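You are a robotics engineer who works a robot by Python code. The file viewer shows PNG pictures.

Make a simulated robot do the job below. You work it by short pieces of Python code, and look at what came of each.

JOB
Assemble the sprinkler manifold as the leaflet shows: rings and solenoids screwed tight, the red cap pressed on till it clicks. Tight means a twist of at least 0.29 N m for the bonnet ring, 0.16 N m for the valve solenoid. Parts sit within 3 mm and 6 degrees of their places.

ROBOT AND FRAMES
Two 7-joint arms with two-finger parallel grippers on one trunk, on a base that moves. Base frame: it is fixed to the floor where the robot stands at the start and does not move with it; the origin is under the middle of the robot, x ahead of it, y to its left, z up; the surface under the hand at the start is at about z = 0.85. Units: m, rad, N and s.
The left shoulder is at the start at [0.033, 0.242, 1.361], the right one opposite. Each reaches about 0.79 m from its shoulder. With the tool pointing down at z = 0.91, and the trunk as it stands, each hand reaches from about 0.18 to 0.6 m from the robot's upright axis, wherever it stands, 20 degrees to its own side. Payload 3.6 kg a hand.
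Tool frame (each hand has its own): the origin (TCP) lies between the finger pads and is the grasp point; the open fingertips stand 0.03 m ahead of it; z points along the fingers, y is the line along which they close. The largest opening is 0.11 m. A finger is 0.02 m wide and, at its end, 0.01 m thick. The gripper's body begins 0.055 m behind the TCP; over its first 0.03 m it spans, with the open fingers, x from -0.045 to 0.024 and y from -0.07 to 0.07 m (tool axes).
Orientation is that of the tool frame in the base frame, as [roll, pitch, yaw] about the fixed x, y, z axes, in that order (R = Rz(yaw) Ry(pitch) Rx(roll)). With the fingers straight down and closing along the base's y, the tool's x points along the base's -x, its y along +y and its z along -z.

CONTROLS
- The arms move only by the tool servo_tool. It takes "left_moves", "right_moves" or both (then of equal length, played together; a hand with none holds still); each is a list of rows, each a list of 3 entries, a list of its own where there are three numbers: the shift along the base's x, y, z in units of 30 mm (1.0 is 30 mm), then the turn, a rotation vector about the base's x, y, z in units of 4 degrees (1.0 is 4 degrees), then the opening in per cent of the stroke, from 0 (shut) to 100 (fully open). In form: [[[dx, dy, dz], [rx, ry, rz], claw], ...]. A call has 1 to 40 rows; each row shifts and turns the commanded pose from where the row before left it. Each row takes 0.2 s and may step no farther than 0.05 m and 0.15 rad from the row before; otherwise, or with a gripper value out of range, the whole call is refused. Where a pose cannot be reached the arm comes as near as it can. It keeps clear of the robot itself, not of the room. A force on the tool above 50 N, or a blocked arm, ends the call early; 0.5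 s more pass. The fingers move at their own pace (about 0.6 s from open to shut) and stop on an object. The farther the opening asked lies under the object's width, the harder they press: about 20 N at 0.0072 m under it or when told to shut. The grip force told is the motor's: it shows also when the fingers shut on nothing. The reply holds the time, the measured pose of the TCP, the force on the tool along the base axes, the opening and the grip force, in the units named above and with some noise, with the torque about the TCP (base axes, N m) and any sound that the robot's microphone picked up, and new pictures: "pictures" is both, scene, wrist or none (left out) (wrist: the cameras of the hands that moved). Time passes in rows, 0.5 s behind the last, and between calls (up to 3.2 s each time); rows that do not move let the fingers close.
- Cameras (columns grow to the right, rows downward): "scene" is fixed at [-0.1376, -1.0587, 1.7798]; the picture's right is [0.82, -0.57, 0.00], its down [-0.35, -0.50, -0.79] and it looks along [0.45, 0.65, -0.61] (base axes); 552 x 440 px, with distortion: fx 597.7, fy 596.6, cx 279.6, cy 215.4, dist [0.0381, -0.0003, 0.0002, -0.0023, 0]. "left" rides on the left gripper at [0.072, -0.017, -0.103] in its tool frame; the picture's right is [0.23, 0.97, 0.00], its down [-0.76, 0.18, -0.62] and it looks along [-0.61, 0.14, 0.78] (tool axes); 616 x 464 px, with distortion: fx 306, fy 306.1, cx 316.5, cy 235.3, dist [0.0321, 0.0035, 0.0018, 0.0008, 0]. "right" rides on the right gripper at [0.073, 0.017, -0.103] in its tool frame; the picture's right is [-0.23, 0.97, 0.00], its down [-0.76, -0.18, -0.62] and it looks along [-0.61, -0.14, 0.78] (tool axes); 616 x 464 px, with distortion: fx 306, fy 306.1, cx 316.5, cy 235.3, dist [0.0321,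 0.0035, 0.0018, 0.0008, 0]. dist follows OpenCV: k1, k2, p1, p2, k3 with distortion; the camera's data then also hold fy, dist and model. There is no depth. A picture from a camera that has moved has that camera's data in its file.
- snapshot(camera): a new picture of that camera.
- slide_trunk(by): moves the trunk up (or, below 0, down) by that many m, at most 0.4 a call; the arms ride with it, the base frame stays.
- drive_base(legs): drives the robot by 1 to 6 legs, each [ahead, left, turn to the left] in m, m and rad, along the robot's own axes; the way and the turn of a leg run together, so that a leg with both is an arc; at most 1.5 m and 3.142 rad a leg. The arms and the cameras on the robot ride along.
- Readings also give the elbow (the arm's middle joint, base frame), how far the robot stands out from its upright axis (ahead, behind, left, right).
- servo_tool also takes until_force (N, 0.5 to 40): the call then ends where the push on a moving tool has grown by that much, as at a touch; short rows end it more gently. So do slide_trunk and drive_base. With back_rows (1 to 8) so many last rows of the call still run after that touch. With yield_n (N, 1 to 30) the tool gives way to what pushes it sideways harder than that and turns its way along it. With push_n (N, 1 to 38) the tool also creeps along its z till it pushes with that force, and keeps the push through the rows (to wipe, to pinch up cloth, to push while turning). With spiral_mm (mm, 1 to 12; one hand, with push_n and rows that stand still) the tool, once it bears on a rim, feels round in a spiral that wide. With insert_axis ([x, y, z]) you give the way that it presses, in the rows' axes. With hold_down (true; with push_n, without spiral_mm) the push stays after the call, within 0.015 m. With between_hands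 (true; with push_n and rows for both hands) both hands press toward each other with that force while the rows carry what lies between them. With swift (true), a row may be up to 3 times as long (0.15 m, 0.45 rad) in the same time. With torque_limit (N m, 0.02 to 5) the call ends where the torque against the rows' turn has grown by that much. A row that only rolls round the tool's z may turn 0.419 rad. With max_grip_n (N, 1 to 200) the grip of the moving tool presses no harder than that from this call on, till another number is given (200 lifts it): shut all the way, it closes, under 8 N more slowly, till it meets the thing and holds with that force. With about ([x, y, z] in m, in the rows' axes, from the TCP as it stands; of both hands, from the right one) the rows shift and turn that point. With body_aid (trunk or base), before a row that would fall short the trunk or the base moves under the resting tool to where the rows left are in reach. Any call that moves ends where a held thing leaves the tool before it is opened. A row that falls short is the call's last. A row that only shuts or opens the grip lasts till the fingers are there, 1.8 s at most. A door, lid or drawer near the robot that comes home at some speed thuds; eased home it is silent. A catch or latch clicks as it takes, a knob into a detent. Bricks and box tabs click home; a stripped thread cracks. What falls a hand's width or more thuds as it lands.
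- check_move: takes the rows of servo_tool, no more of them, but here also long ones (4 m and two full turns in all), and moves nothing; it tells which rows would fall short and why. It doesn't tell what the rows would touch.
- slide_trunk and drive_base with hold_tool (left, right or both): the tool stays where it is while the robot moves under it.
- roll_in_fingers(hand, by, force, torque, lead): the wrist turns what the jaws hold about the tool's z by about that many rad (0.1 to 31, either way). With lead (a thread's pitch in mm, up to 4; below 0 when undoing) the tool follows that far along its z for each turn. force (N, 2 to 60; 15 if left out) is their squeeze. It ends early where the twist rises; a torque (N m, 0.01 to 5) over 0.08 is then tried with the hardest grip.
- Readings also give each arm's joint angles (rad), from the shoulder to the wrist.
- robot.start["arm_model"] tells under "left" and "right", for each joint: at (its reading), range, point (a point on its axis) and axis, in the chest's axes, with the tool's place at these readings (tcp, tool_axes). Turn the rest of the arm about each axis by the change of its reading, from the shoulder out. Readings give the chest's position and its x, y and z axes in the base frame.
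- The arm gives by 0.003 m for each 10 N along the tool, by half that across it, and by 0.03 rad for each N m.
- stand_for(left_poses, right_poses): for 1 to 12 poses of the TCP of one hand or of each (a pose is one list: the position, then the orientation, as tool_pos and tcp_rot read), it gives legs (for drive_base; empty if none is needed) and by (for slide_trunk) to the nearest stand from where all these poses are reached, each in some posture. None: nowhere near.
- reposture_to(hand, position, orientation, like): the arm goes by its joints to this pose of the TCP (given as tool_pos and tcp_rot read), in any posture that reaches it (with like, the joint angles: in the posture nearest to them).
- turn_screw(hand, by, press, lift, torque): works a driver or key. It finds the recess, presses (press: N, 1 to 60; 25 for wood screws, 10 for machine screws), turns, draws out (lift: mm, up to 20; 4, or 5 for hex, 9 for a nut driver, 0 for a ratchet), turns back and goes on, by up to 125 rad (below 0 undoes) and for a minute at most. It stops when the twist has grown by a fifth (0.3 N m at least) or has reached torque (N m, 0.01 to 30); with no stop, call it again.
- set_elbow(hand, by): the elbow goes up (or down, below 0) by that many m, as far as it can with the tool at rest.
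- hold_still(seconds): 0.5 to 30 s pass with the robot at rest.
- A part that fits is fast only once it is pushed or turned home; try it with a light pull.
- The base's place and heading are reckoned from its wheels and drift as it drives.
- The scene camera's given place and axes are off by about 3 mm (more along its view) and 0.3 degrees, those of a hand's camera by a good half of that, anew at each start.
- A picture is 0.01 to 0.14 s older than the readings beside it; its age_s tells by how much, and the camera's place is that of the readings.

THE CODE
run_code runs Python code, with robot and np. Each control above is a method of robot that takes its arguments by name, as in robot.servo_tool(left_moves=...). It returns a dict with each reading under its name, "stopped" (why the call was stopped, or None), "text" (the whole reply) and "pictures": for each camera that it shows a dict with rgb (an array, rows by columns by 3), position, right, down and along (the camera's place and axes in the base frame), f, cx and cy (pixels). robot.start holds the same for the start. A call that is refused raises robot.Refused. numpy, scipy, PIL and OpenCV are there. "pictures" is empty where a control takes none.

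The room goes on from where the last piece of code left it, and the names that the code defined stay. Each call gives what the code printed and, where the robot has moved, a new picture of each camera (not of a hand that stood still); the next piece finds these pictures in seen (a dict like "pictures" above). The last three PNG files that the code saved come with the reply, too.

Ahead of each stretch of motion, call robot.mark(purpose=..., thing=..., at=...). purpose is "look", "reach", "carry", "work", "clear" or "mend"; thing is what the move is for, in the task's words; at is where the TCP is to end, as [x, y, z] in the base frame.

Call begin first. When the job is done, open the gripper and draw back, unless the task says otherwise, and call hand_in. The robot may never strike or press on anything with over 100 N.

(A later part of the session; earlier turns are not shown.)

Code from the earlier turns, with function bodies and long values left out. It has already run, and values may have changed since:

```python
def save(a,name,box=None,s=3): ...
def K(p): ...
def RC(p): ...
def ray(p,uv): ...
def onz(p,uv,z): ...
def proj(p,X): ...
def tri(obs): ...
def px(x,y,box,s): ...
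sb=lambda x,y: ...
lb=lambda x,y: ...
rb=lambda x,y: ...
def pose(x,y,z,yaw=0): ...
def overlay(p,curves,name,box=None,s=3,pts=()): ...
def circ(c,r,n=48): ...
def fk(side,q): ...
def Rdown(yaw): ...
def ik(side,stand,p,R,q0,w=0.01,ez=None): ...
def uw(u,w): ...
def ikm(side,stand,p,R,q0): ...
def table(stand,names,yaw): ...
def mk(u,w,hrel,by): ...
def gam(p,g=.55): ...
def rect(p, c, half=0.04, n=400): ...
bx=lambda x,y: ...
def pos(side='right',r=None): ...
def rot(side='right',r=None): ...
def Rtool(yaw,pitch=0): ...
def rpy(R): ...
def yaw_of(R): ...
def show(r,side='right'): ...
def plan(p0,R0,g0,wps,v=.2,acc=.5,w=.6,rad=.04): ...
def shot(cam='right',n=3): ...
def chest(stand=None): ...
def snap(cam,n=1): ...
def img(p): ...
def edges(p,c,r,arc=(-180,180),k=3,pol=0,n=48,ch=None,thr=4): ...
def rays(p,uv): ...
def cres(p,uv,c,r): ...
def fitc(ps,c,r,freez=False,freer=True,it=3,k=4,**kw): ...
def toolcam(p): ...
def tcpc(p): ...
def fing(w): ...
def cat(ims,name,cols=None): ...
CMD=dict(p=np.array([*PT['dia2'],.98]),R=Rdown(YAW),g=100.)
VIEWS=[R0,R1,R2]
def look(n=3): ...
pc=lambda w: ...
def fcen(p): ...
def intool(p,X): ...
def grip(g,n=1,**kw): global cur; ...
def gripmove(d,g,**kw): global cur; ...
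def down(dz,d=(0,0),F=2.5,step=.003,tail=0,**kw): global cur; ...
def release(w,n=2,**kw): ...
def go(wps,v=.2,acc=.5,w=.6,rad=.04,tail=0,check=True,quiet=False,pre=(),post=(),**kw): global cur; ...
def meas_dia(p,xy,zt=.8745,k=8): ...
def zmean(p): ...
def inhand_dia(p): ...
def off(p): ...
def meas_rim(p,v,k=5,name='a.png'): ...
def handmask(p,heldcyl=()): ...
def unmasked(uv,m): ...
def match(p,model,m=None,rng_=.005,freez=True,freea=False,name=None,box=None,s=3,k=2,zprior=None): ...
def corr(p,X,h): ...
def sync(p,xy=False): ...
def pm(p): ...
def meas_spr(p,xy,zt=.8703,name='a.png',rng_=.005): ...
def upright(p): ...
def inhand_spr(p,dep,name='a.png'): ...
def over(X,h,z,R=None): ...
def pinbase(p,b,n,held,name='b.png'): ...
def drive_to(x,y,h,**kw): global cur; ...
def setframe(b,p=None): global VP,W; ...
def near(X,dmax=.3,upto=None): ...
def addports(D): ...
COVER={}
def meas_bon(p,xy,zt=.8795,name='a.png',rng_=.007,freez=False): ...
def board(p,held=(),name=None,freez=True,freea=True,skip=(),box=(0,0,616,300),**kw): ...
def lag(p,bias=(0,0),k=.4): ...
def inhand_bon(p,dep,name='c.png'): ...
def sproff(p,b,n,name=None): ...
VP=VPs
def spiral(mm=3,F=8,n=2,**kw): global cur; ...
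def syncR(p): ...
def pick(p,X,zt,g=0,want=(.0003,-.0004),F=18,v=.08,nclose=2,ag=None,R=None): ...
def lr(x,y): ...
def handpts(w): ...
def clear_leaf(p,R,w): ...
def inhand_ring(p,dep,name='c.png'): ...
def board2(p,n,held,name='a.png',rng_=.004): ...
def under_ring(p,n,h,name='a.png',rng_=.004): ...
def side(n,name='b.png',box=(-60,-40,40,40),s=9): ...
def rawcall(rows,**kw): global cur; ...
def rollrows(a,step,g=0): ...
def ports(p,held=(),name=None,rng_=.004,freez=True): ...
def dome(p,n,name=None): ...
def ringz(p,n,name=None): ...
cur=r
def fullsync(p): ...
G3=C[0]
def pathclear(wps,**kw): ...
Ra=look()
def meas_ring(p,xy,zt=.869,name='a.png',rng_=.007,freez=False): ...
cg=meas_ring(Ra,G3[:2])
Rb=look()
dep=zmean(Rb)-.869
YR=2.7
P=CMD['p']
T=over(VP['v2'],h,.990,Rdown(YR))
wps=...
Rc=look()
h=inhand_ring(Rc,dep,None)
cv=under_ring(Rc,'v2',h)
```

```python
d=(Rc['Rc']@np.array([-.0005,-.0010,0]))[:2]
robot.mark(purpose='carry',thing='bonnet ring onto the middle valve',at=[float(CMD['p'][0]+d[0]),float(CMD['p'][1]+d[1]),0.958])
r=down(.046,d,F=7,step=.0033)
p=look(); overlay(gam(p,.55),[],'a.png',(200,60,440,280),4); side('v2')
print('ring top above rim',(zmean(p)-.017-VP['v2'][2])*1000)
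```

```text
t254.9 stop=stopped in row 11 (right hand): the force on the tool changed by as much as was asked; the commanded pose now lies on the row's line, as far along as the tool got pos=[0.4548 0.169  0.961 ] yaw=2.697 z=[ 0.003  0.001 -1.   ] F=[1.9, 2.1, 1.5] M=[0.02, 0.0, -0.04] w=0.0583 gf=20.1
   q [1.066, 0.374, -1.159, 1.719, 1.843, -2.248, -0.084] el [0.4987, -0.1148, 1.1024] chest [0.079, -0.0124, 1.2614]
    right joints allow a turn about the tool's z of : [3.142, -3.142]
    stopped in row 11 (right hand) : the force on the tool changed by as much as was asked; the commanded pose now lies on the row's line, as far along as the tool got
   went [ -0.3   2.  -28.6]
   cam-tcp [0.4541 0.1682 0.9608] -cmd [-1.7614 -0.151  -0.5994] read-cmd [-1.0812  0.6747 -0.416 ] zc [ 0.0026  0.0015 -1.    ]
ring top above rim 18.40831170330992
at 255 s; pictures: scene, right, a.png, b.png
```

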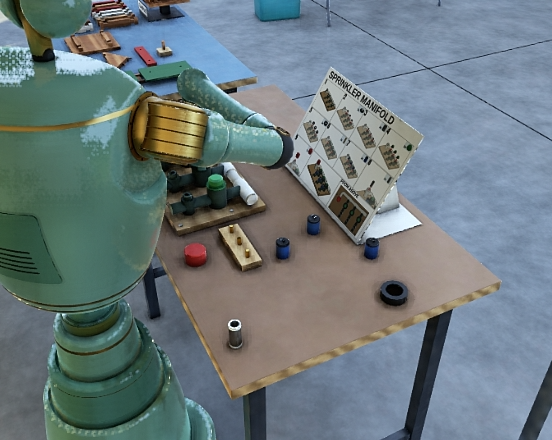

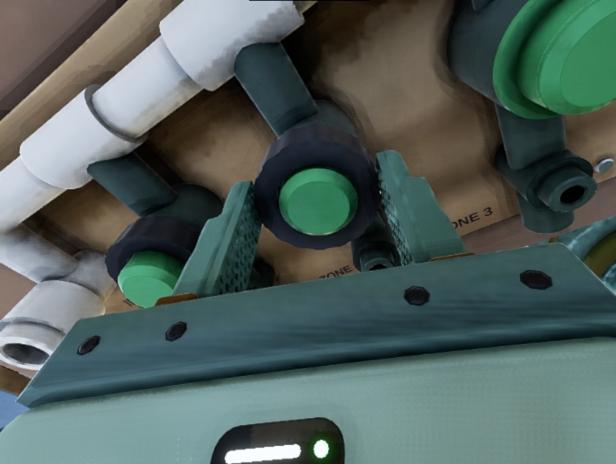

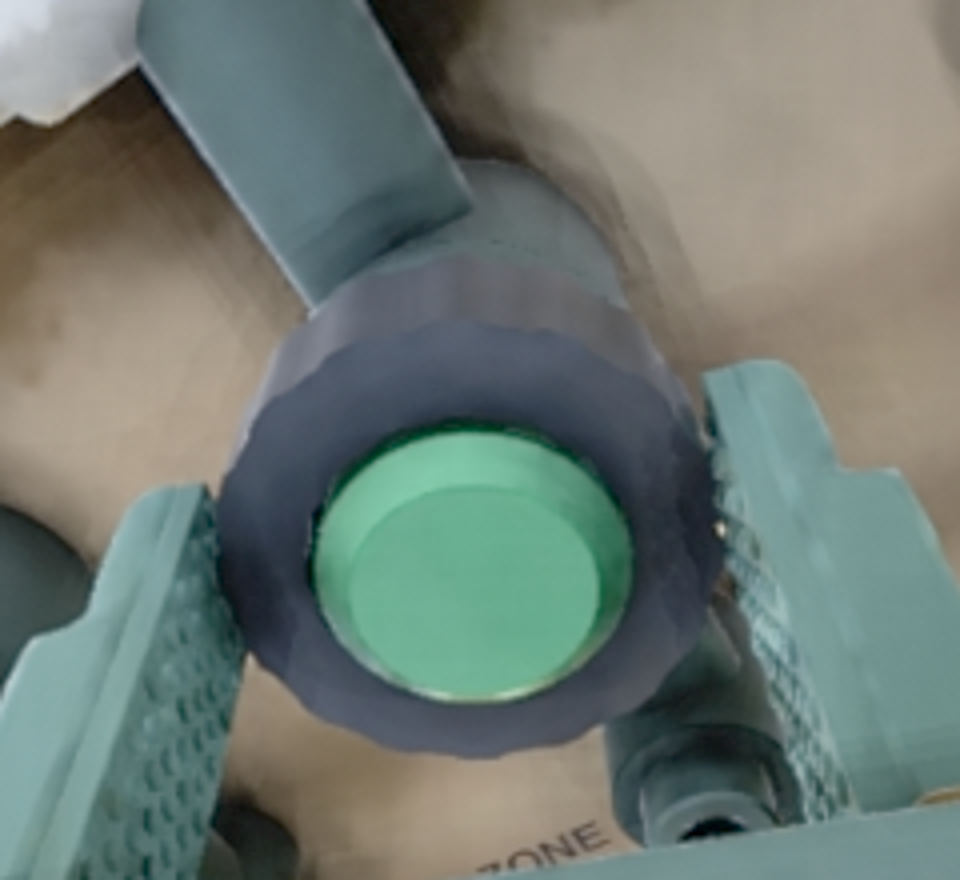

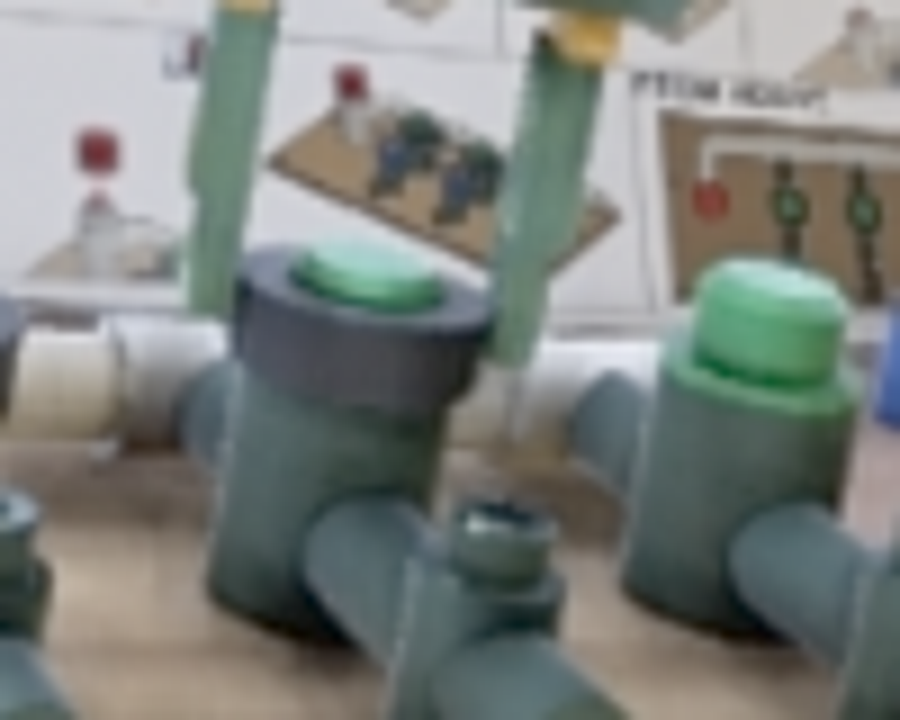

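```python
robot.mark(purpose='work',thing='screw the bonnet ring tight on the middle valve',at=[float(pos()[0]),float(pos()[1]),0.951])
ab=p['Rc']@np.array([-.0012,0,0])
r=rawcall(rollrows(2.9,.24),push_n=6,torque_limit=.25,about=[float(ab[0]),float(ab[1]),0.])
CMD['p']=pos().copy()
p=look(); overlay(gam(p,.55),[],'a.png',(200,60,440,280),4); side('v2')
print('ring top above rim',(zmean(p)-.017-VP['v2'][2])*1000, intool(p,VP['v2']))
```

```text
t258.0 stop=None pos=[0.4514 0.1698 0.9608] yaw=-0.194 z=[ 0.002  0.    -1.   ] F=[0.2, 3.9, 6.9] M=[-0.01, 0.0, 0.08] w=0.0583 gf=20.0
   q [1.347, 0.426, -1.525, 1.717, 1.864, -1.854, 2.712] el [0.5267, -0.1095, 1.1698] chest [0.0787, -0.0122, 1.2615]
    right joints allow a turn about the tool's z of : [0.349, -5.934]
   went [-3.4  0.8 -0.2] yaw 2.6965926535897933 -> -0.1935926535897933
   cam-tcp [0.4528 0.1697 0.9599] -cmd [ 1.4188 -0.0657 -0.9199] read-cmd [0. 0. 0.] zc [ 0.0026 -0.     -1.    ]
ring top above rim 17.84006186657605 [-0.0016 -0.001   0.0344]
at 258 s; pictures: scene, right, a.png, b.png
```

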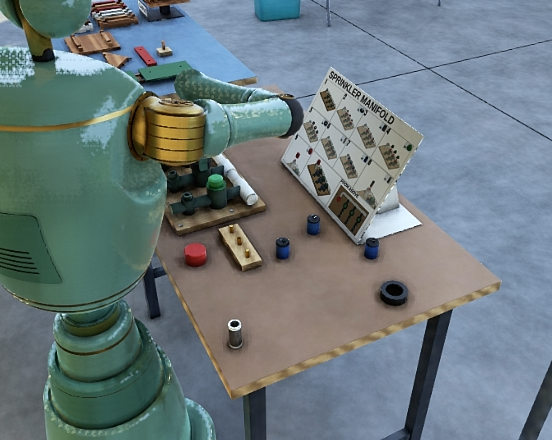

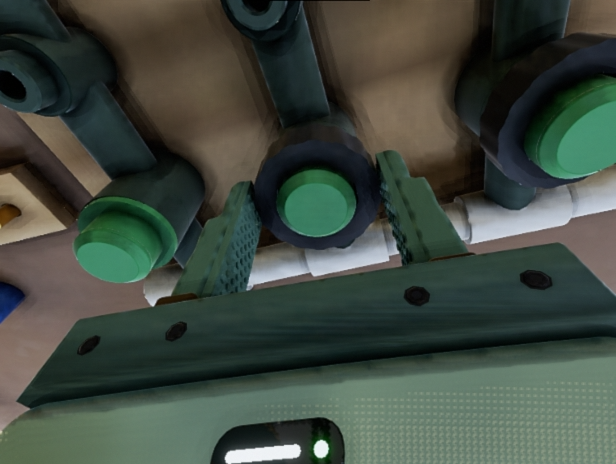

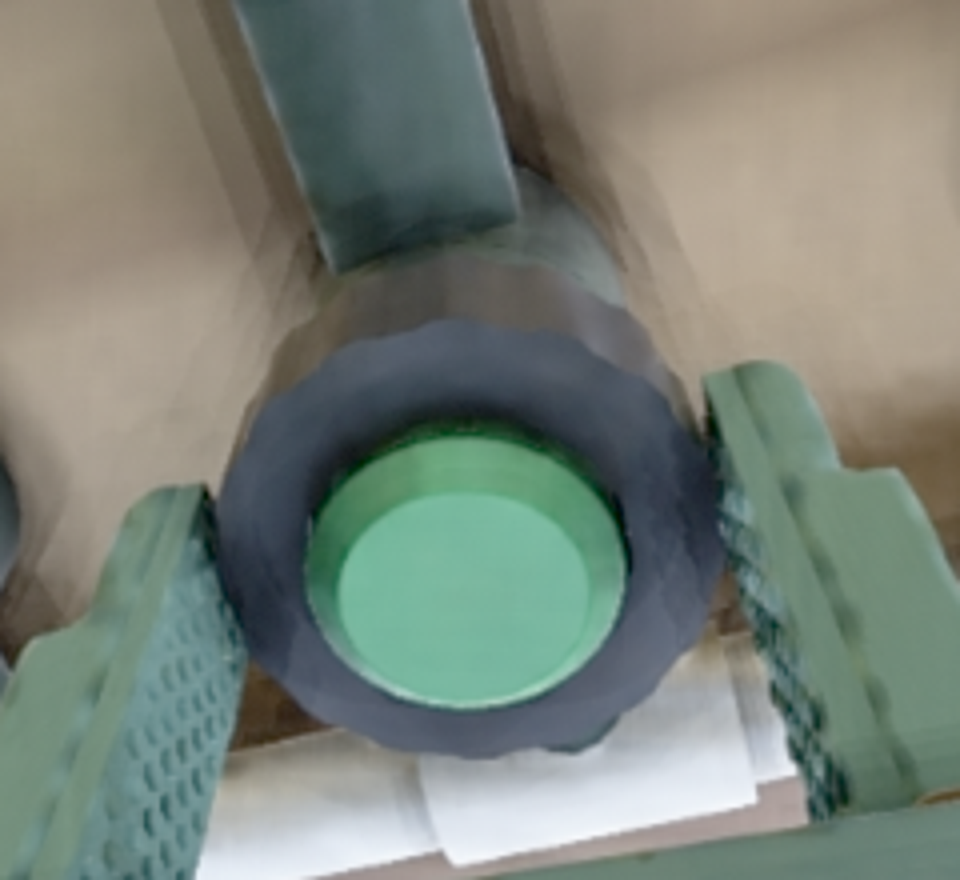

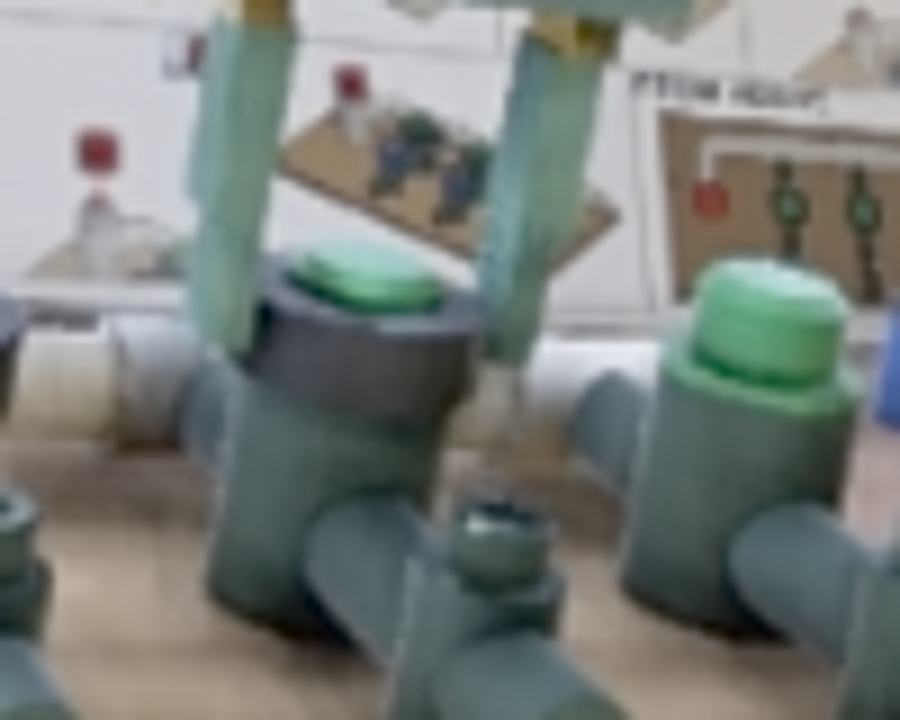

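```python
v=VP['v2']+[0,0,p['tc'][2]-zmean(p)+.0235]
C=match(p,[(v,.0139,(-180,180),0)],handmask(p),freez=False,rng_=.003,name='a.png',box=(240,120,400,260),s=5); print(intool(p,C[0]))
C=match(p,[(v,.0139,(-180,180),0)],handmask(p),freez=True,rng_=.003); print(intool(p,C[0]))
for dd in (.016,.017,.018): inhand_ring(p,dd)
print(cur['text'][:700])
```

```text
match shift [-0.1549  0.0134  0.    ] ang 0.0 res [(72, 0.09)] mad 0.137
[-0.0015 -0.001   0.0113]
   match shift [-2.5686  1.3008  5.1245] ang 0.0 res [(70, 0.01)] mad 0.173
[ 0.0011 -0.0002  0.0062]
   match shift [-2.056   1.0818  0.    ] ang 0.0 res [(72, -0.06), (31, 0.66)] mad 0.118
   in hand [-0.0021 -0.0011  0.016 ]
   match shift [-2.6912  1.2157  0.    ] ang 0.0 res [(72, 0.08), (25, 0.7)] mad 0.122
   in hand [-0.0027 -0.0012  0.017 ]
   match shift [-3.2751  1.4967  0.    ] ang 0.0 res [(72, 0.23), (28, 0.5)] mad 0.286
   in hand [-0.0033 -0.0015  0.018 ]
clock: 258.0
left_tool_pos: [0.0565, 0.4492, 1.0905]
left_tcp_rot: [3.141, 0.773, 2.486]
left_force: [0.0, 0.3, -0.6]
left_moment: [-0.03, -0.05, 0.0]
left_grip_width: 0.1099
left_gripper_force: 0.1
left_joint angles: [-0.586, 1.026, 0.901, 2.143, -1.761, 1.876, 1.496]
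left_elbow: [-0.2739, 0.3695, 1.1379]
right_tool_pos: [0.4514, 0.1698, 0.9608]
right_tcp_rot: [3.141, 0.002, 2.948]
right_force: [0.2, 3.9, 6.9]
right_moment: [-0.01, 0.0, 0.08]
right_grip_width: 0.0583
right_gripper_force: 20.0
right_joint angles: [1.347, 0.426, -1.525, 1.717, 1.864, -1.854, 2.712]
right_elbow: [0.5267, -0.1095, 1.1698]
right joints allow a turn about the tool's z of: [0.349, -5.934]
trunk travel left (down,
at 258 s; pictures: a.png, c.png
```

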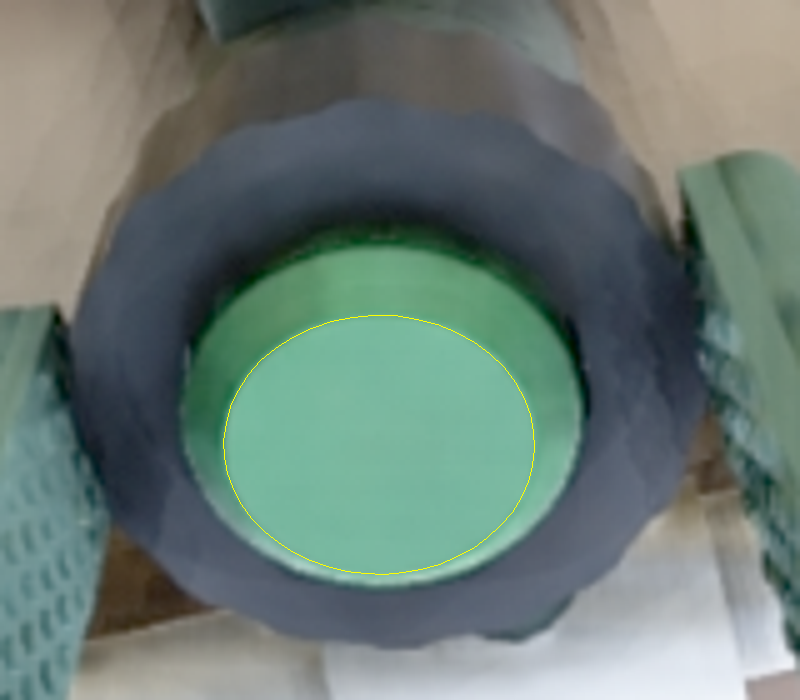

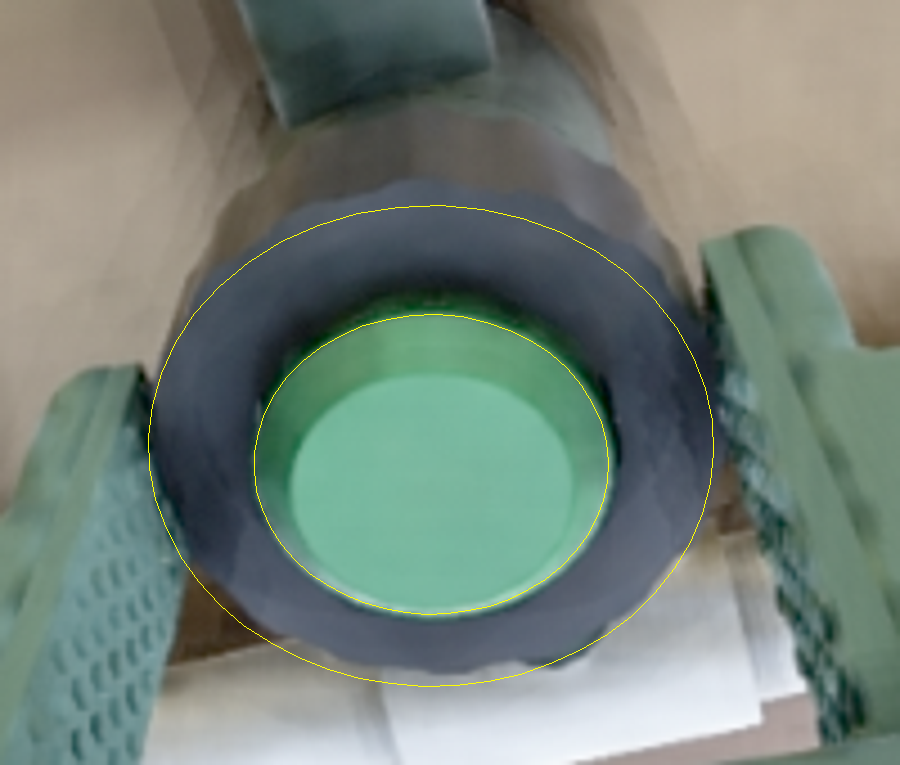

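```python
r=rawcall([[[.0018/.03,-.0003/.03,0],[0,0,0],pc(.067)]])
r=robot.roll_in_fingers(hand='right',by=22,force=15,torque=0.42,lead=3); cur=r; show(r); print(r['text'][-600:])
CMD['p']=pos().copy()
p=look(); overlay(gam(p,.55),[],'a.png',(200,60,440,280),4); side('v2')
print('ring top above rim',(zmean(p)-.017-VP['v2'][2])*1000, intool(p,VP['v2']))
```

```text
t258.6 stop=None pos=[0.4555 0.1676 0.9582] yaw=-0.205 z=[ 0.    -0.003 -1.   ] F=[0.3, 0.1, -0.5] M=[-0.01, -0.03, 0.01] w=0.0671 gf=0.1
   q [1.344, 0.431, -1.525, 1.714, 1.861, -1.85, 2.712] el [0.527, -0.1116, 1.1699] chest [0.0789, -0.0125, 1.2614]
    right joints allow a turn about the tool's z of : [0.349, -5.934]
   went [ 4.1 -2.2 -2.6] yaw -0.1935926535897933 -> -0.2045926535897934
t329.2 stop=the twist at the wrist rose to the torque asked for pos=[0.452  0.1699 0.949 ] yaw=3.063 z=[-0.004 -0.007 -1.   ] F=[-0.3, 0.0, 0.6] M=[0.01, -0.01, -0.01] w=0.0734 gf=0.0
   q [1.37, 0.422, -1.585, 1.696, 1.852, -1.784, -0.581] el [0.527, -0.1063, 1.1753] chest [0.079, -0.0125, 1.2615]
    fingers rolled : 16.284
    strokes : 8
    right_mean force : [0.27, 0.23, -0.31]
0, 0.6]
right_mean force: [0.27, 0.23, -0.31]
right_moment: [0.01, -0.01, -0.01]
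right_grip_width: 0.0734
right_gripper_force: 0.0
right_joint angles: [1.37, 0.422, -1.585, 1.696, 1.852, -1.784, -0.581]
right_elbow: [0.527, -0.1063, 1.1753]
trunk travel left (down, up): [-0.375, 0.388]
robot x, y, heading: [0.0528, -0.0334, 0.633]
stands out: [0.509, 0.287, 0.592, 0.402]
chest position: [0.079, -0.0125, 1.2615]
chest axes: [[0.7998, 0.5936, -0.0889], [-0.596, 0.803, -0.0002], [0.0713, 0.0531, 0.996]]
fingers rolled: 16.284
strokes: 8
stopped: the twist at the wrist rose to the torque asked for
   cam-tcp [0.4523 0.1702 0.9497] -cmd [0.3353 0.3089 0.6988] read-cmd [0. 0. 0.] zc [-0.0048 -0.0066 -1.    ]
ring top above rim 6.8494187593731715 [0.0022 0.0015 0.0242]
at 329 s; pictures: scene, right, a.png, b.png
```

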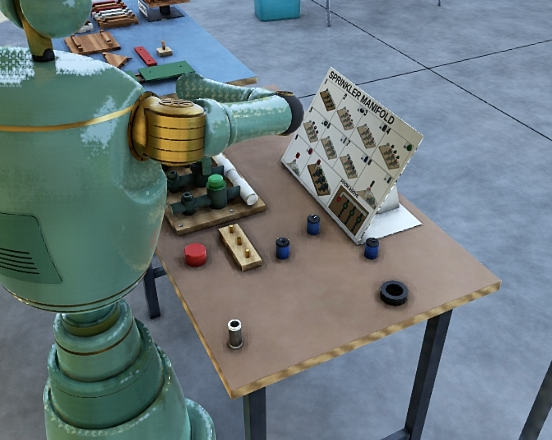

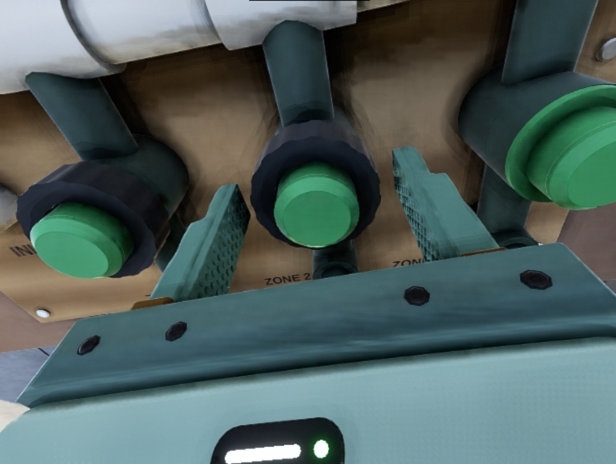

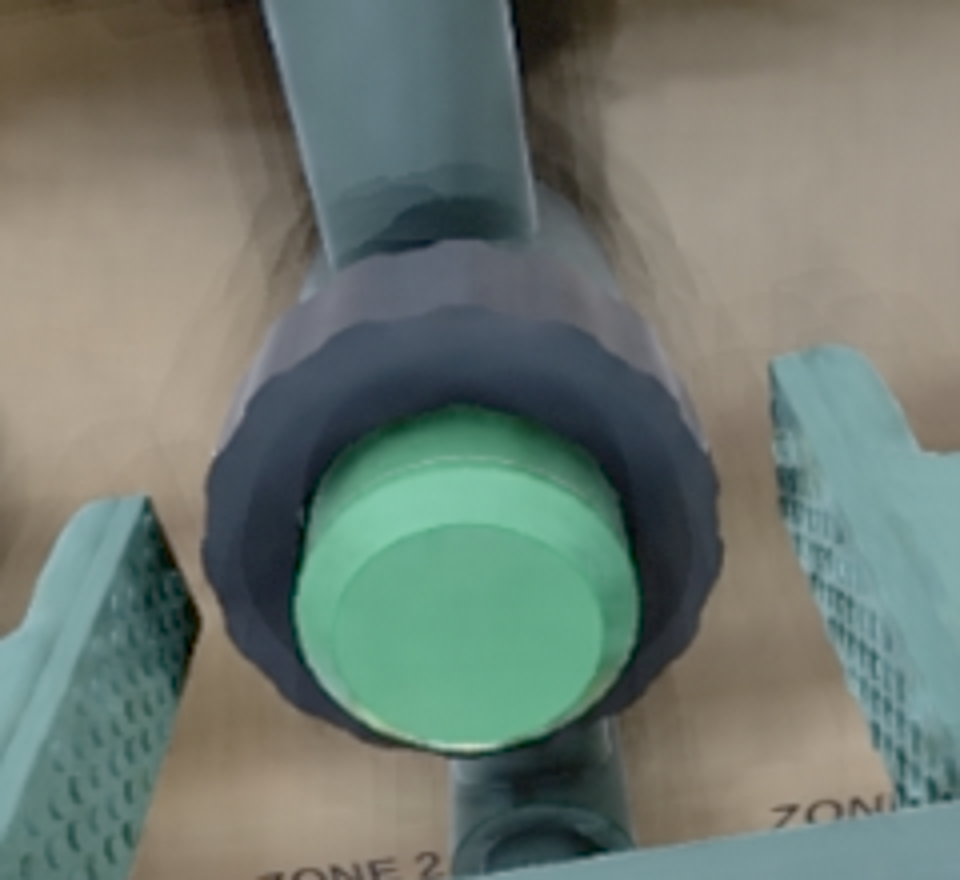

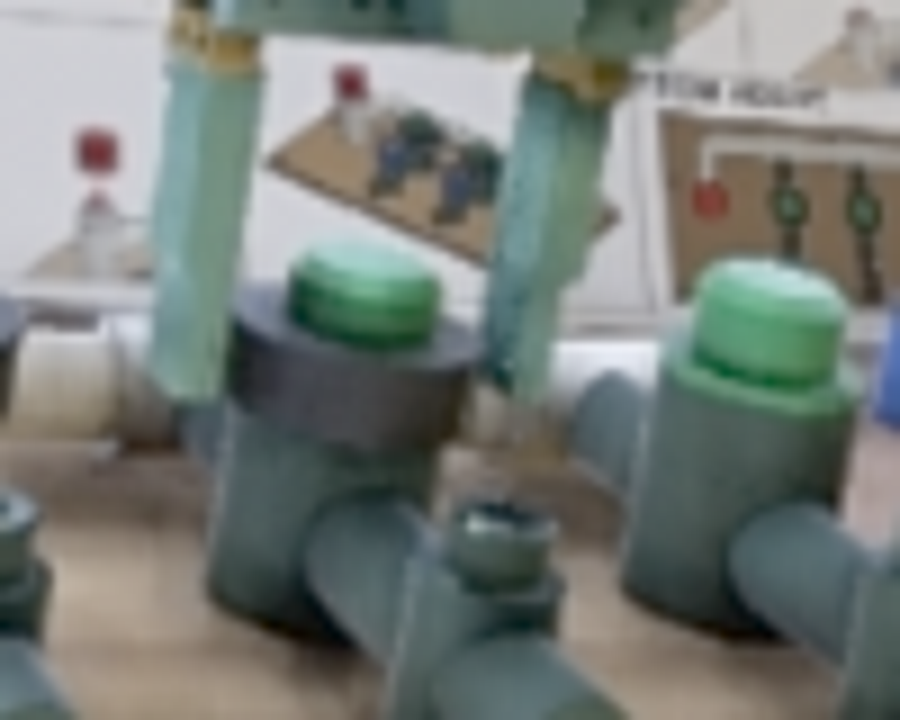

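```python
fullsync(p); CMD['g']=pc(.073); COVER['v2']='ring'
for i,q in list(enumerate(VIEWS))[-16:]: print(i,q['tcp'],round(yaw_of(q['R']),2),round(q['w'],3))
X=W([.5945,-.4345,.869]); print(X)
S=shot('scene',3)
overlay(gam(S,.8),[circ(X,.0292),circ(X-[0,0,.0185],.0292)],'a.png',(360,265,430,320),12)
P0=CMD['p'].copy()
for yw in (2.2,2.5,2.8):
    wps=[(P0+[0,0,.05],Rdown(3.06),None),([.51,-.10,1.0],None,None),([X[0]-.005,X[1]+.04,.975],Rdown(yw),pc(.076)),([X[0],X[1],.925],None,None)]
    pathclear(wps,v=.25)
```

```text
49 [0.4406 0.0605 0.9634] 0.65 0.035
50 [ 0.6048 -0.0453  0.9245] 0.3 0.076
51 [ 0.6044 -0.0415  0.8853] 0.3 0.058
52 [0.4678 0.2761 0.991 ] 0.9 0.058
53 [0.4657 0.2775 0.9601] 0.9 0.058
54 [0.4657 0.2775 0.9601] 0.9 0.058
55 [0.4652 0.2799 0.9592] -0.55 0.058
56 [0.4693 0.2787 0.9563] 1.05 0.068
57 [0.4675 0.2796 0.9507] 2.75 0.073
58 [0.4668 0.2797 0.9504] 2.77 0.073
59 [ 0.7705 -0.3545  0.9224] 1.45 0.076
60 [ 0.7721 -0.3565  0.8869] 1.45 0.058
61 [0.4551 0.167  0.9896] 2.7 0.058
62 [0.4548 0.169  0.961 ] 2.7 0.058
63 [0.4514 0.1698 0.9608] -0.19 0.058
64 [0.452  0.1699 0.949 ] 3.06 0.073
[ 0.5978 -0.4293  0.869 ]
   leaflet room [0.215 0.228 0.223 0.209 0.195 0.181 0.166 0.152 0.138 0.123 0.109 0.101 0.083 0.084 0.1   0.112 0.115 0.116]
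   18 every row is in reach
   leaflet room [0.215 0.228 0.224 0.21  0.196 0.182 0.168 0.153 0.137 0.119 0.101 0.096 0.084 0.099 0.117 0.124 0.126]
   17 every row is in reach
   leaflet room [0.215 0.228 0.224 0.21  0.196 0.182 0.168 0.153 0.137 0.119 0.1   0.09  0.09  0.099 0.114 0.121 0.124]
   17 every row is in reach
at 329 s; pictures: scene, a.png
```

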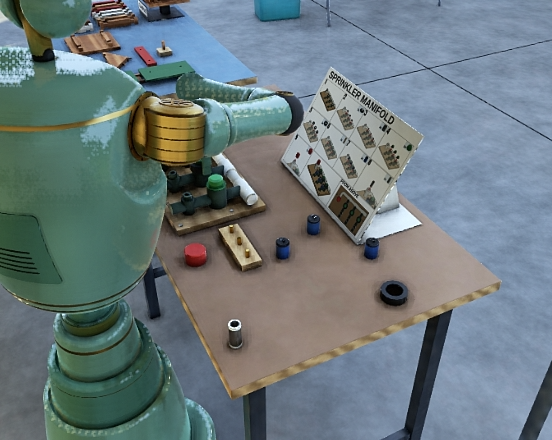

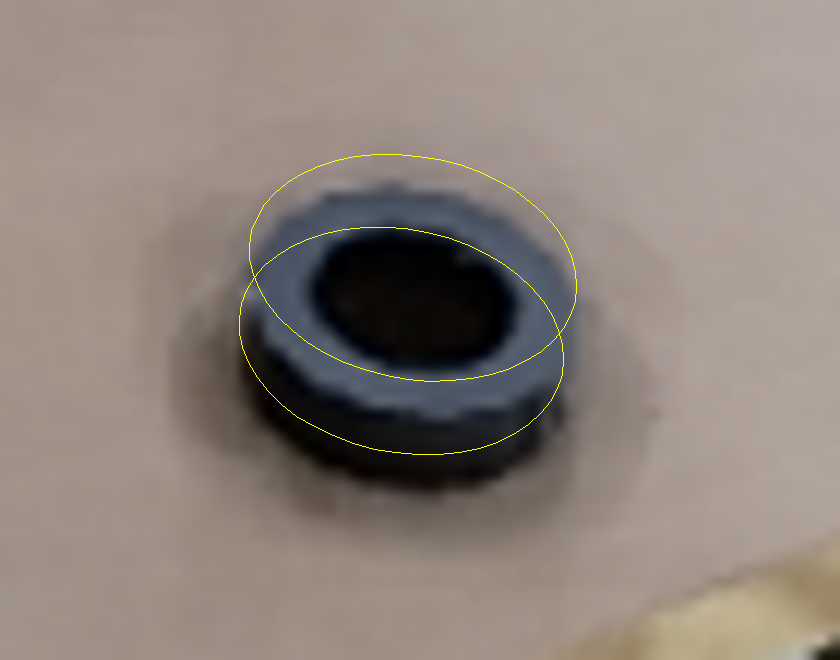

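```python
wps=[(P0+[0,0,.05],Rdown(3.03),None),([.51,-.10,1.0],None,None),([X[0]-.008,X[1]+.035,.975],Rdown(1.75),pc(.076)),([X[0]-.001,X[1]-.002,.925],Rdown(1.7),None)]
wps[1]=(wps[1][0],Rdown(2.4),None)
pathclear(wps,v=.25)
robot.mark(purpose='reach',thing='third bonnet ring',at=[float(X[0]),float(X[1]),0.8845])
r=go(wps,v=.25,rad=.05,tail=1)
p=look(); Xr=meas_ring(p,X[:2],zt=.869+p['tc'][2]-zmean(p))
```

```text
leaflet room [0.215 0.229 0.226 0.212 0.199 0.188 0.177 0.16  0.14  0.119 0.099 0.082 0.085 0.099 0.11  0.119 0.123]
   17 every row is in reach
t333.8 stop=None pos=[ 0.5973 -0.4305  0.9242] yaw=1.705 z=[ 0.008  0.    -1.   ] F=[-0.7, -0.2, 0.0] M=[0.01, 0.0, -0.01] w=0.0764 gf=0.0
   q [1.389, 1.913, -1.887, 1.649, 1.939, -1.155, -1.045] el [0.3546, -0.4846, 1.2707] chest [0.0793, -0.0124, 1.2605]
    right joints allow a turn about the tool's z of : [4.189, -1.92]
   cam-tcp [ 0.5978 -0.43    0.9245] -cmd [ 0.9722  1.2835 -0.4784] read-cmd [ 0.5194  0.7856 -0.8   ] zc [ 0.0099  0.0006 -1.    ]
   match shift [ 4.7356 -1.2782  0.    ] ang 0.0 res [(72, 0.13), (71, 0.18)] mad 0.263
   ring [ 0.6025 -0.4306  0.8692] tool [ 0.0012 -0.0041  0.0554]
at 334 s; pictures: scene, right, a.png
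```

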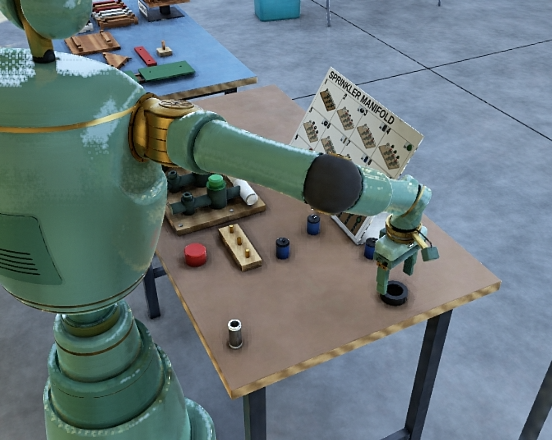

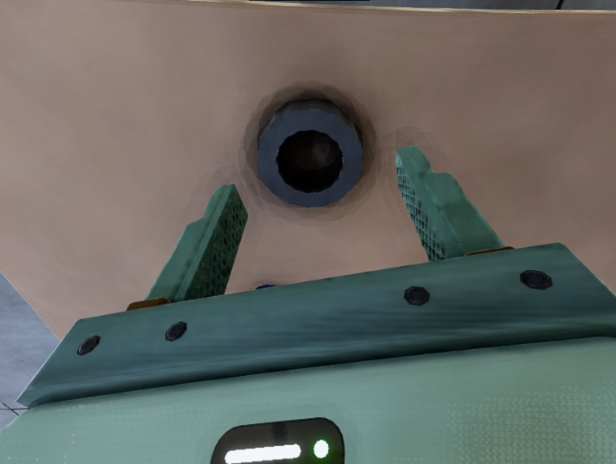

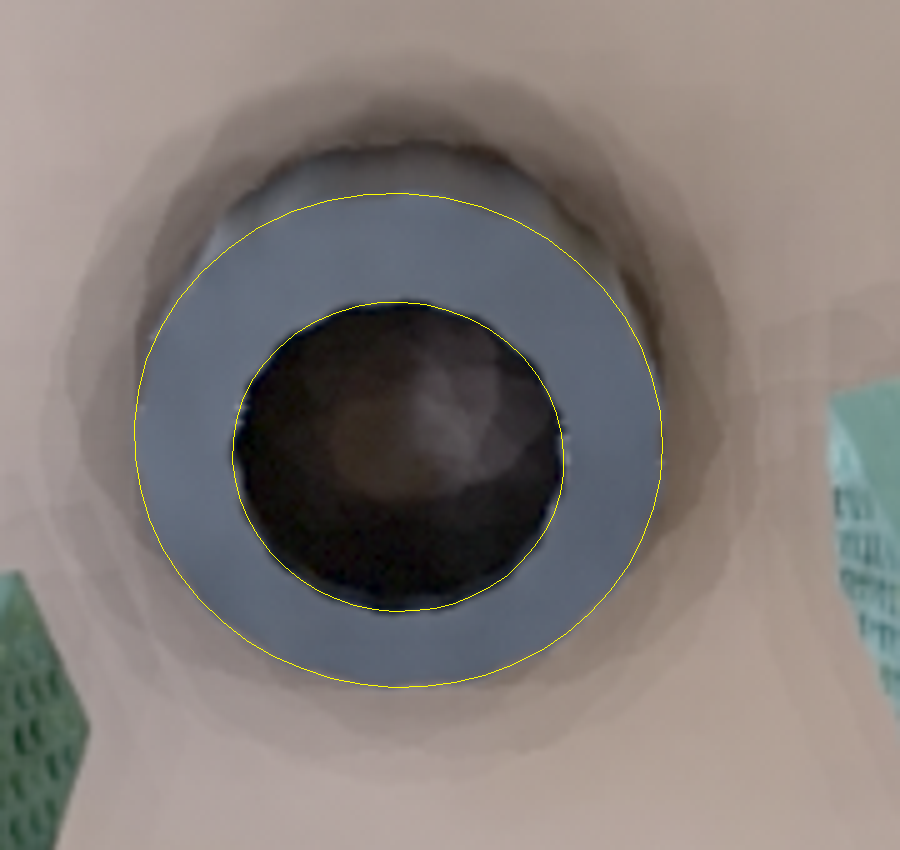

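```python
r=pick(p,Xr,.8845+0,F=20,want=(.0008,-.0003))
p=look(); dep=zmean(p)-.869; print(dep); h=inhand_ring(p,dep)
```

```text
shift [  4.4918   0.5188 -39.8608]
t336.1 stop=None pos=[ 0.6015 -0.4304  0.8843] yaw=1.698 z=[ 0.007  0.001 -1.   ] F=[-0.1, 0.0, 0.0] M=[0.01, -0.01, -0.05] w=0.058 gf=19.8
   q [1.37, 1.815, -2.004, 1.559, 1.936, -0.993, -1.107] el [0.3851, -0.4749, 1.2593] chest [0.0792, -0.0124, 1.2605]
    right joints allow a turn about the tool's z of : [4.189, -1.92]
    right_mean force : [-0.18, 0.27, 0.08]
   cam-tcp [ 0.6019 -0.4302  0.8853] -cmd [0.6696 0.5961 0.1121] read-cmd [ 0.2276  0.3668 -0.8392] zc [ 0.0069  0.0013 -1.    ]
0.015775640296740834
   match shift [1.4989 0.4374 0.    ] ang 0.0 res [(70, 0.22), (52, 0.11)] mad 0.292
   in hand [ 0.0015 -0.0004  0.0158]
at 336 s; pictures: scene, right, c.png
```

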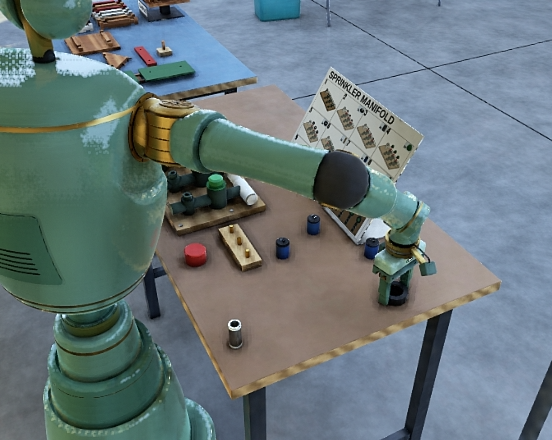

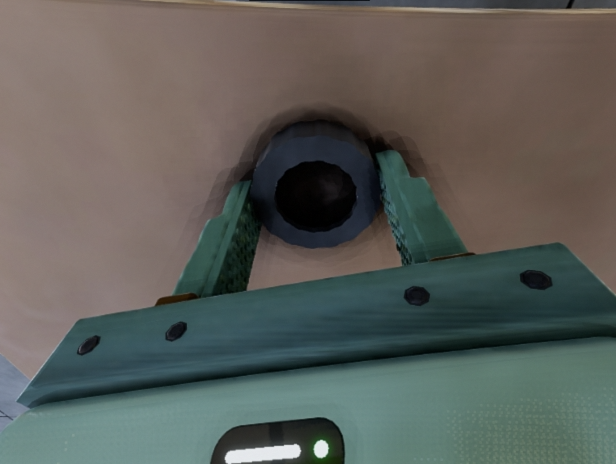

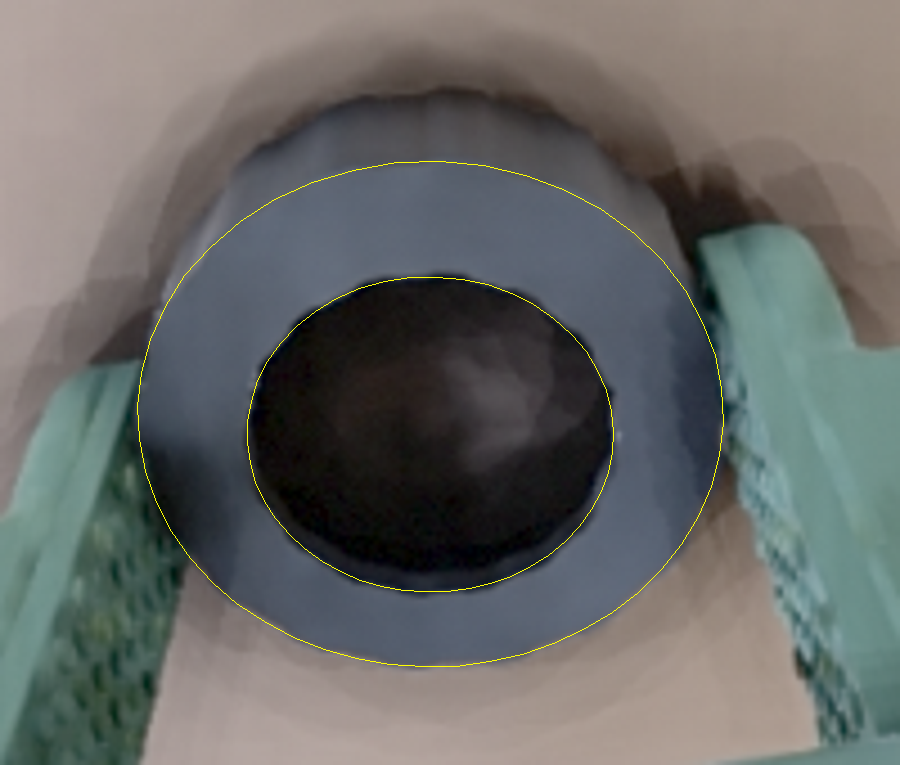

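```python
R=Rdown(2.55); T=over(VP['v1'],h,.990,R); P0=CMD['p'].copy()
wps=[(P0+[-.005,.01,.085],Rdown(1.75),None),([.50,-.12,1.005],Rdown(2.3),None),(T+[0,0,.012],R,None),(T,None,None)]
pathclear(wps,v=.25)
robot.mark(purpose='carry',thing='third bonnet ring onto the near valve',at=[float(T[0]),float(T[1]),0.96])
r=go(wps,v=.25,rad=.05,tail=2)
p=look(); h=inhand_ring(p,dep); cv=under_ring(p,'v1',h); print(intool(p,VP['v1']))
```

```text
leaflet room [0.117 0.116 0.113 0.102 0.105 0.108 0.128 0.151 0.173 0.189 0.204 0.22  0.234 0.242 0.238]
   15 every row is in reach
t340.2 stop=None pos=[0.4394 0.0611 0.9916] yaw=2.548 z=[ 0.005  0.004 -1.   ] F=[-0.2, -0.2, -1.3] M=[0.0, -0.01, 0.0] w=0.058 gf=20.2
   q [1.449, 0.757, -1.609, 2.166, 1.906, -1.82, 0.08] el [0.5508, -0.2047, 1.2084] chest [0.079, -0.012, 1.2609]
    right joints allow a turn about the tool's z of : [2.967, -3.491]
    right_mean force : [-0.11, 0.23, -0.43]
   cam-tcp [0.4409 0.0605 0.9922] -cmd [2.4882 0.7543 2.1829] read-cmd [0.9477 1.3367 1.6   ] zc [ 0.0039  0.0033 -1.    ]
   match shift [1.2889 0.2241 0.    ] ang 0.0 res [(67, 0.3), (51, 0.1)] mad 0.317
   in hand [ 0.0013 -0.0002  0.0158]
   match shift [0.9707 1.2431 0.    ] ang 0.0 res [(24, -0.06)] mad 0.245
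      tool [-0.0001  0.0003  0.066 ]
   match shift [1.3348 1.7258 0.    ] ang 0.0 res [(35, 0.05)] mad 0.117
      tool [-0.0001 -0.0004  0.0429]
   match shift [1.3875 1.6183 0.    ] ang 0.0 res [(25, 0.11), (35, 0.11)] mad 0.161
      tool [ 0.     -0.0002  0.066 ]
[-0.0002  0.0019  0.0667]
at 340 s; pictures: scene, right, c.png, a.png
```

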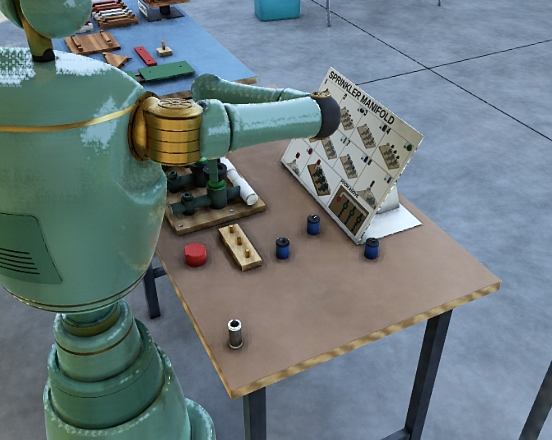

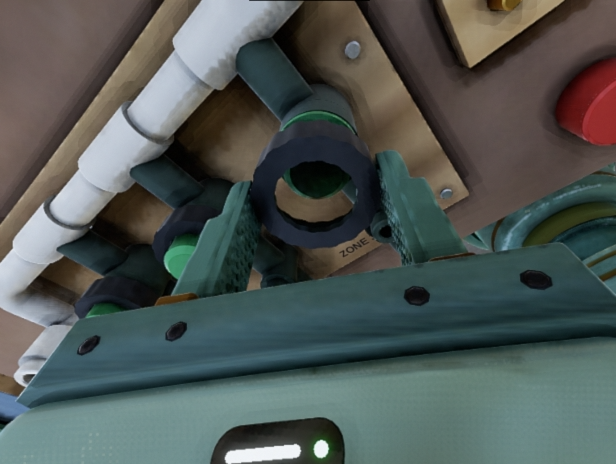

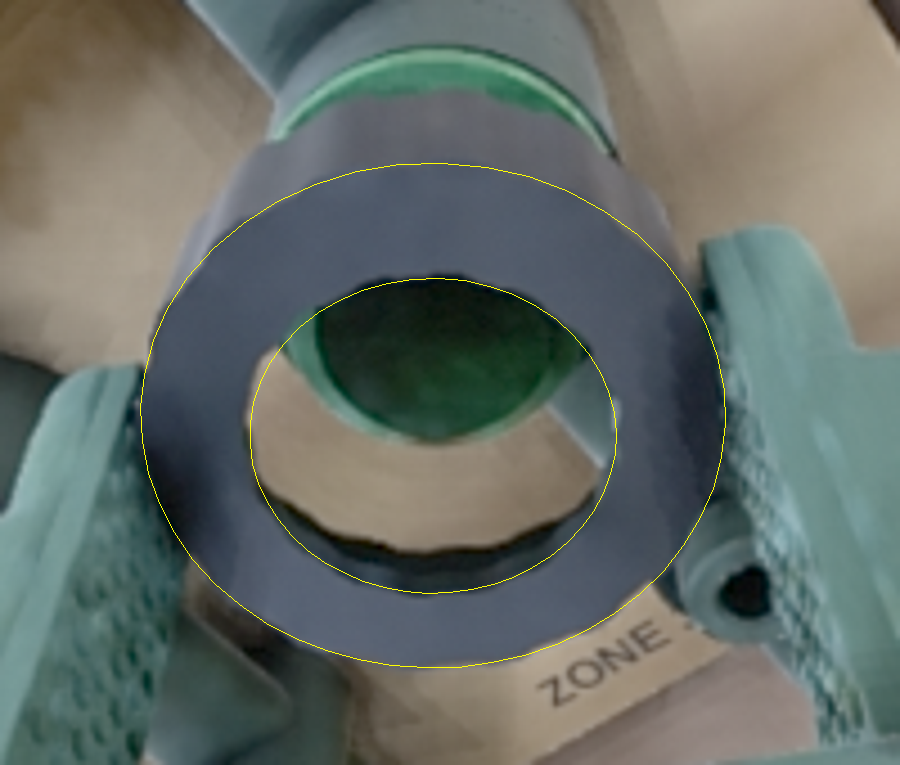

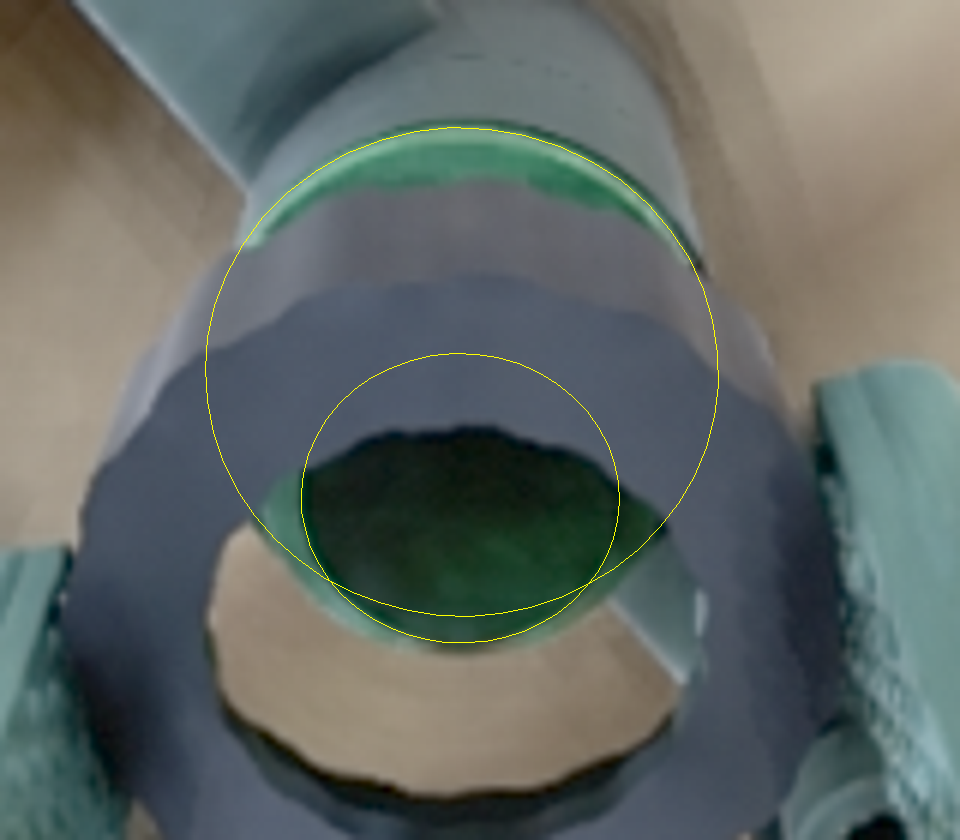

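```python
d=corr(p,cv,h)+lag(p); print(d)
r=down(.046,d,F=7,step=.0033)
p=look(); overlay(gam(p,.55),[],'a.png',(200,60,440,280),4); side('v1')
print('ring top above rim',(zmean(p)-dep-VP['v1'][2])*1000)
```

```text
corr [-1.0643  0.7058]
[-0.0004  0.0011]
t343.1 stop=stopped in row 12 (right hand): the force on the tool changed by as much as was asked; the commanded pose now lies on the row's line, as far along as the tool got pos=[0.4394 0.0606 0.9589] yaw=2.548 z=[ 0.005  0.004 -1.   ] F=[-0.4, -1.3, 1.1] M=[0.02, -0.03, 0.01] w=0.058 gf=20.2
   q [1.368, 0.747, -1.627, 2.131, 1.798, -1.775, 0.047] el [0.5439, -0.2071, 1.1862] chest [0.0789, -0.0123, 1.2608]
    right joints allow a turn about the tool's z of : [2.967, -3.142]
    stopped in row 12 (right hand) : the force on the tool changed by as much as was asked; the commanded pose now lies on the row's line, as far along as the tool got
   went [  0.   -0.5 -32.7]
   cam-tcp [0.4386 0.0615 0.9597] -cmd [0.515  0.6367 2.3593] read-cmd [ 1.3248 -0.2873  1.6   ] zc [ 0.0045  0.0016 -1.    ]
ring top above rim 18.004029488286164
at 343 s; pictures: scene, right, a.png, b.png
```

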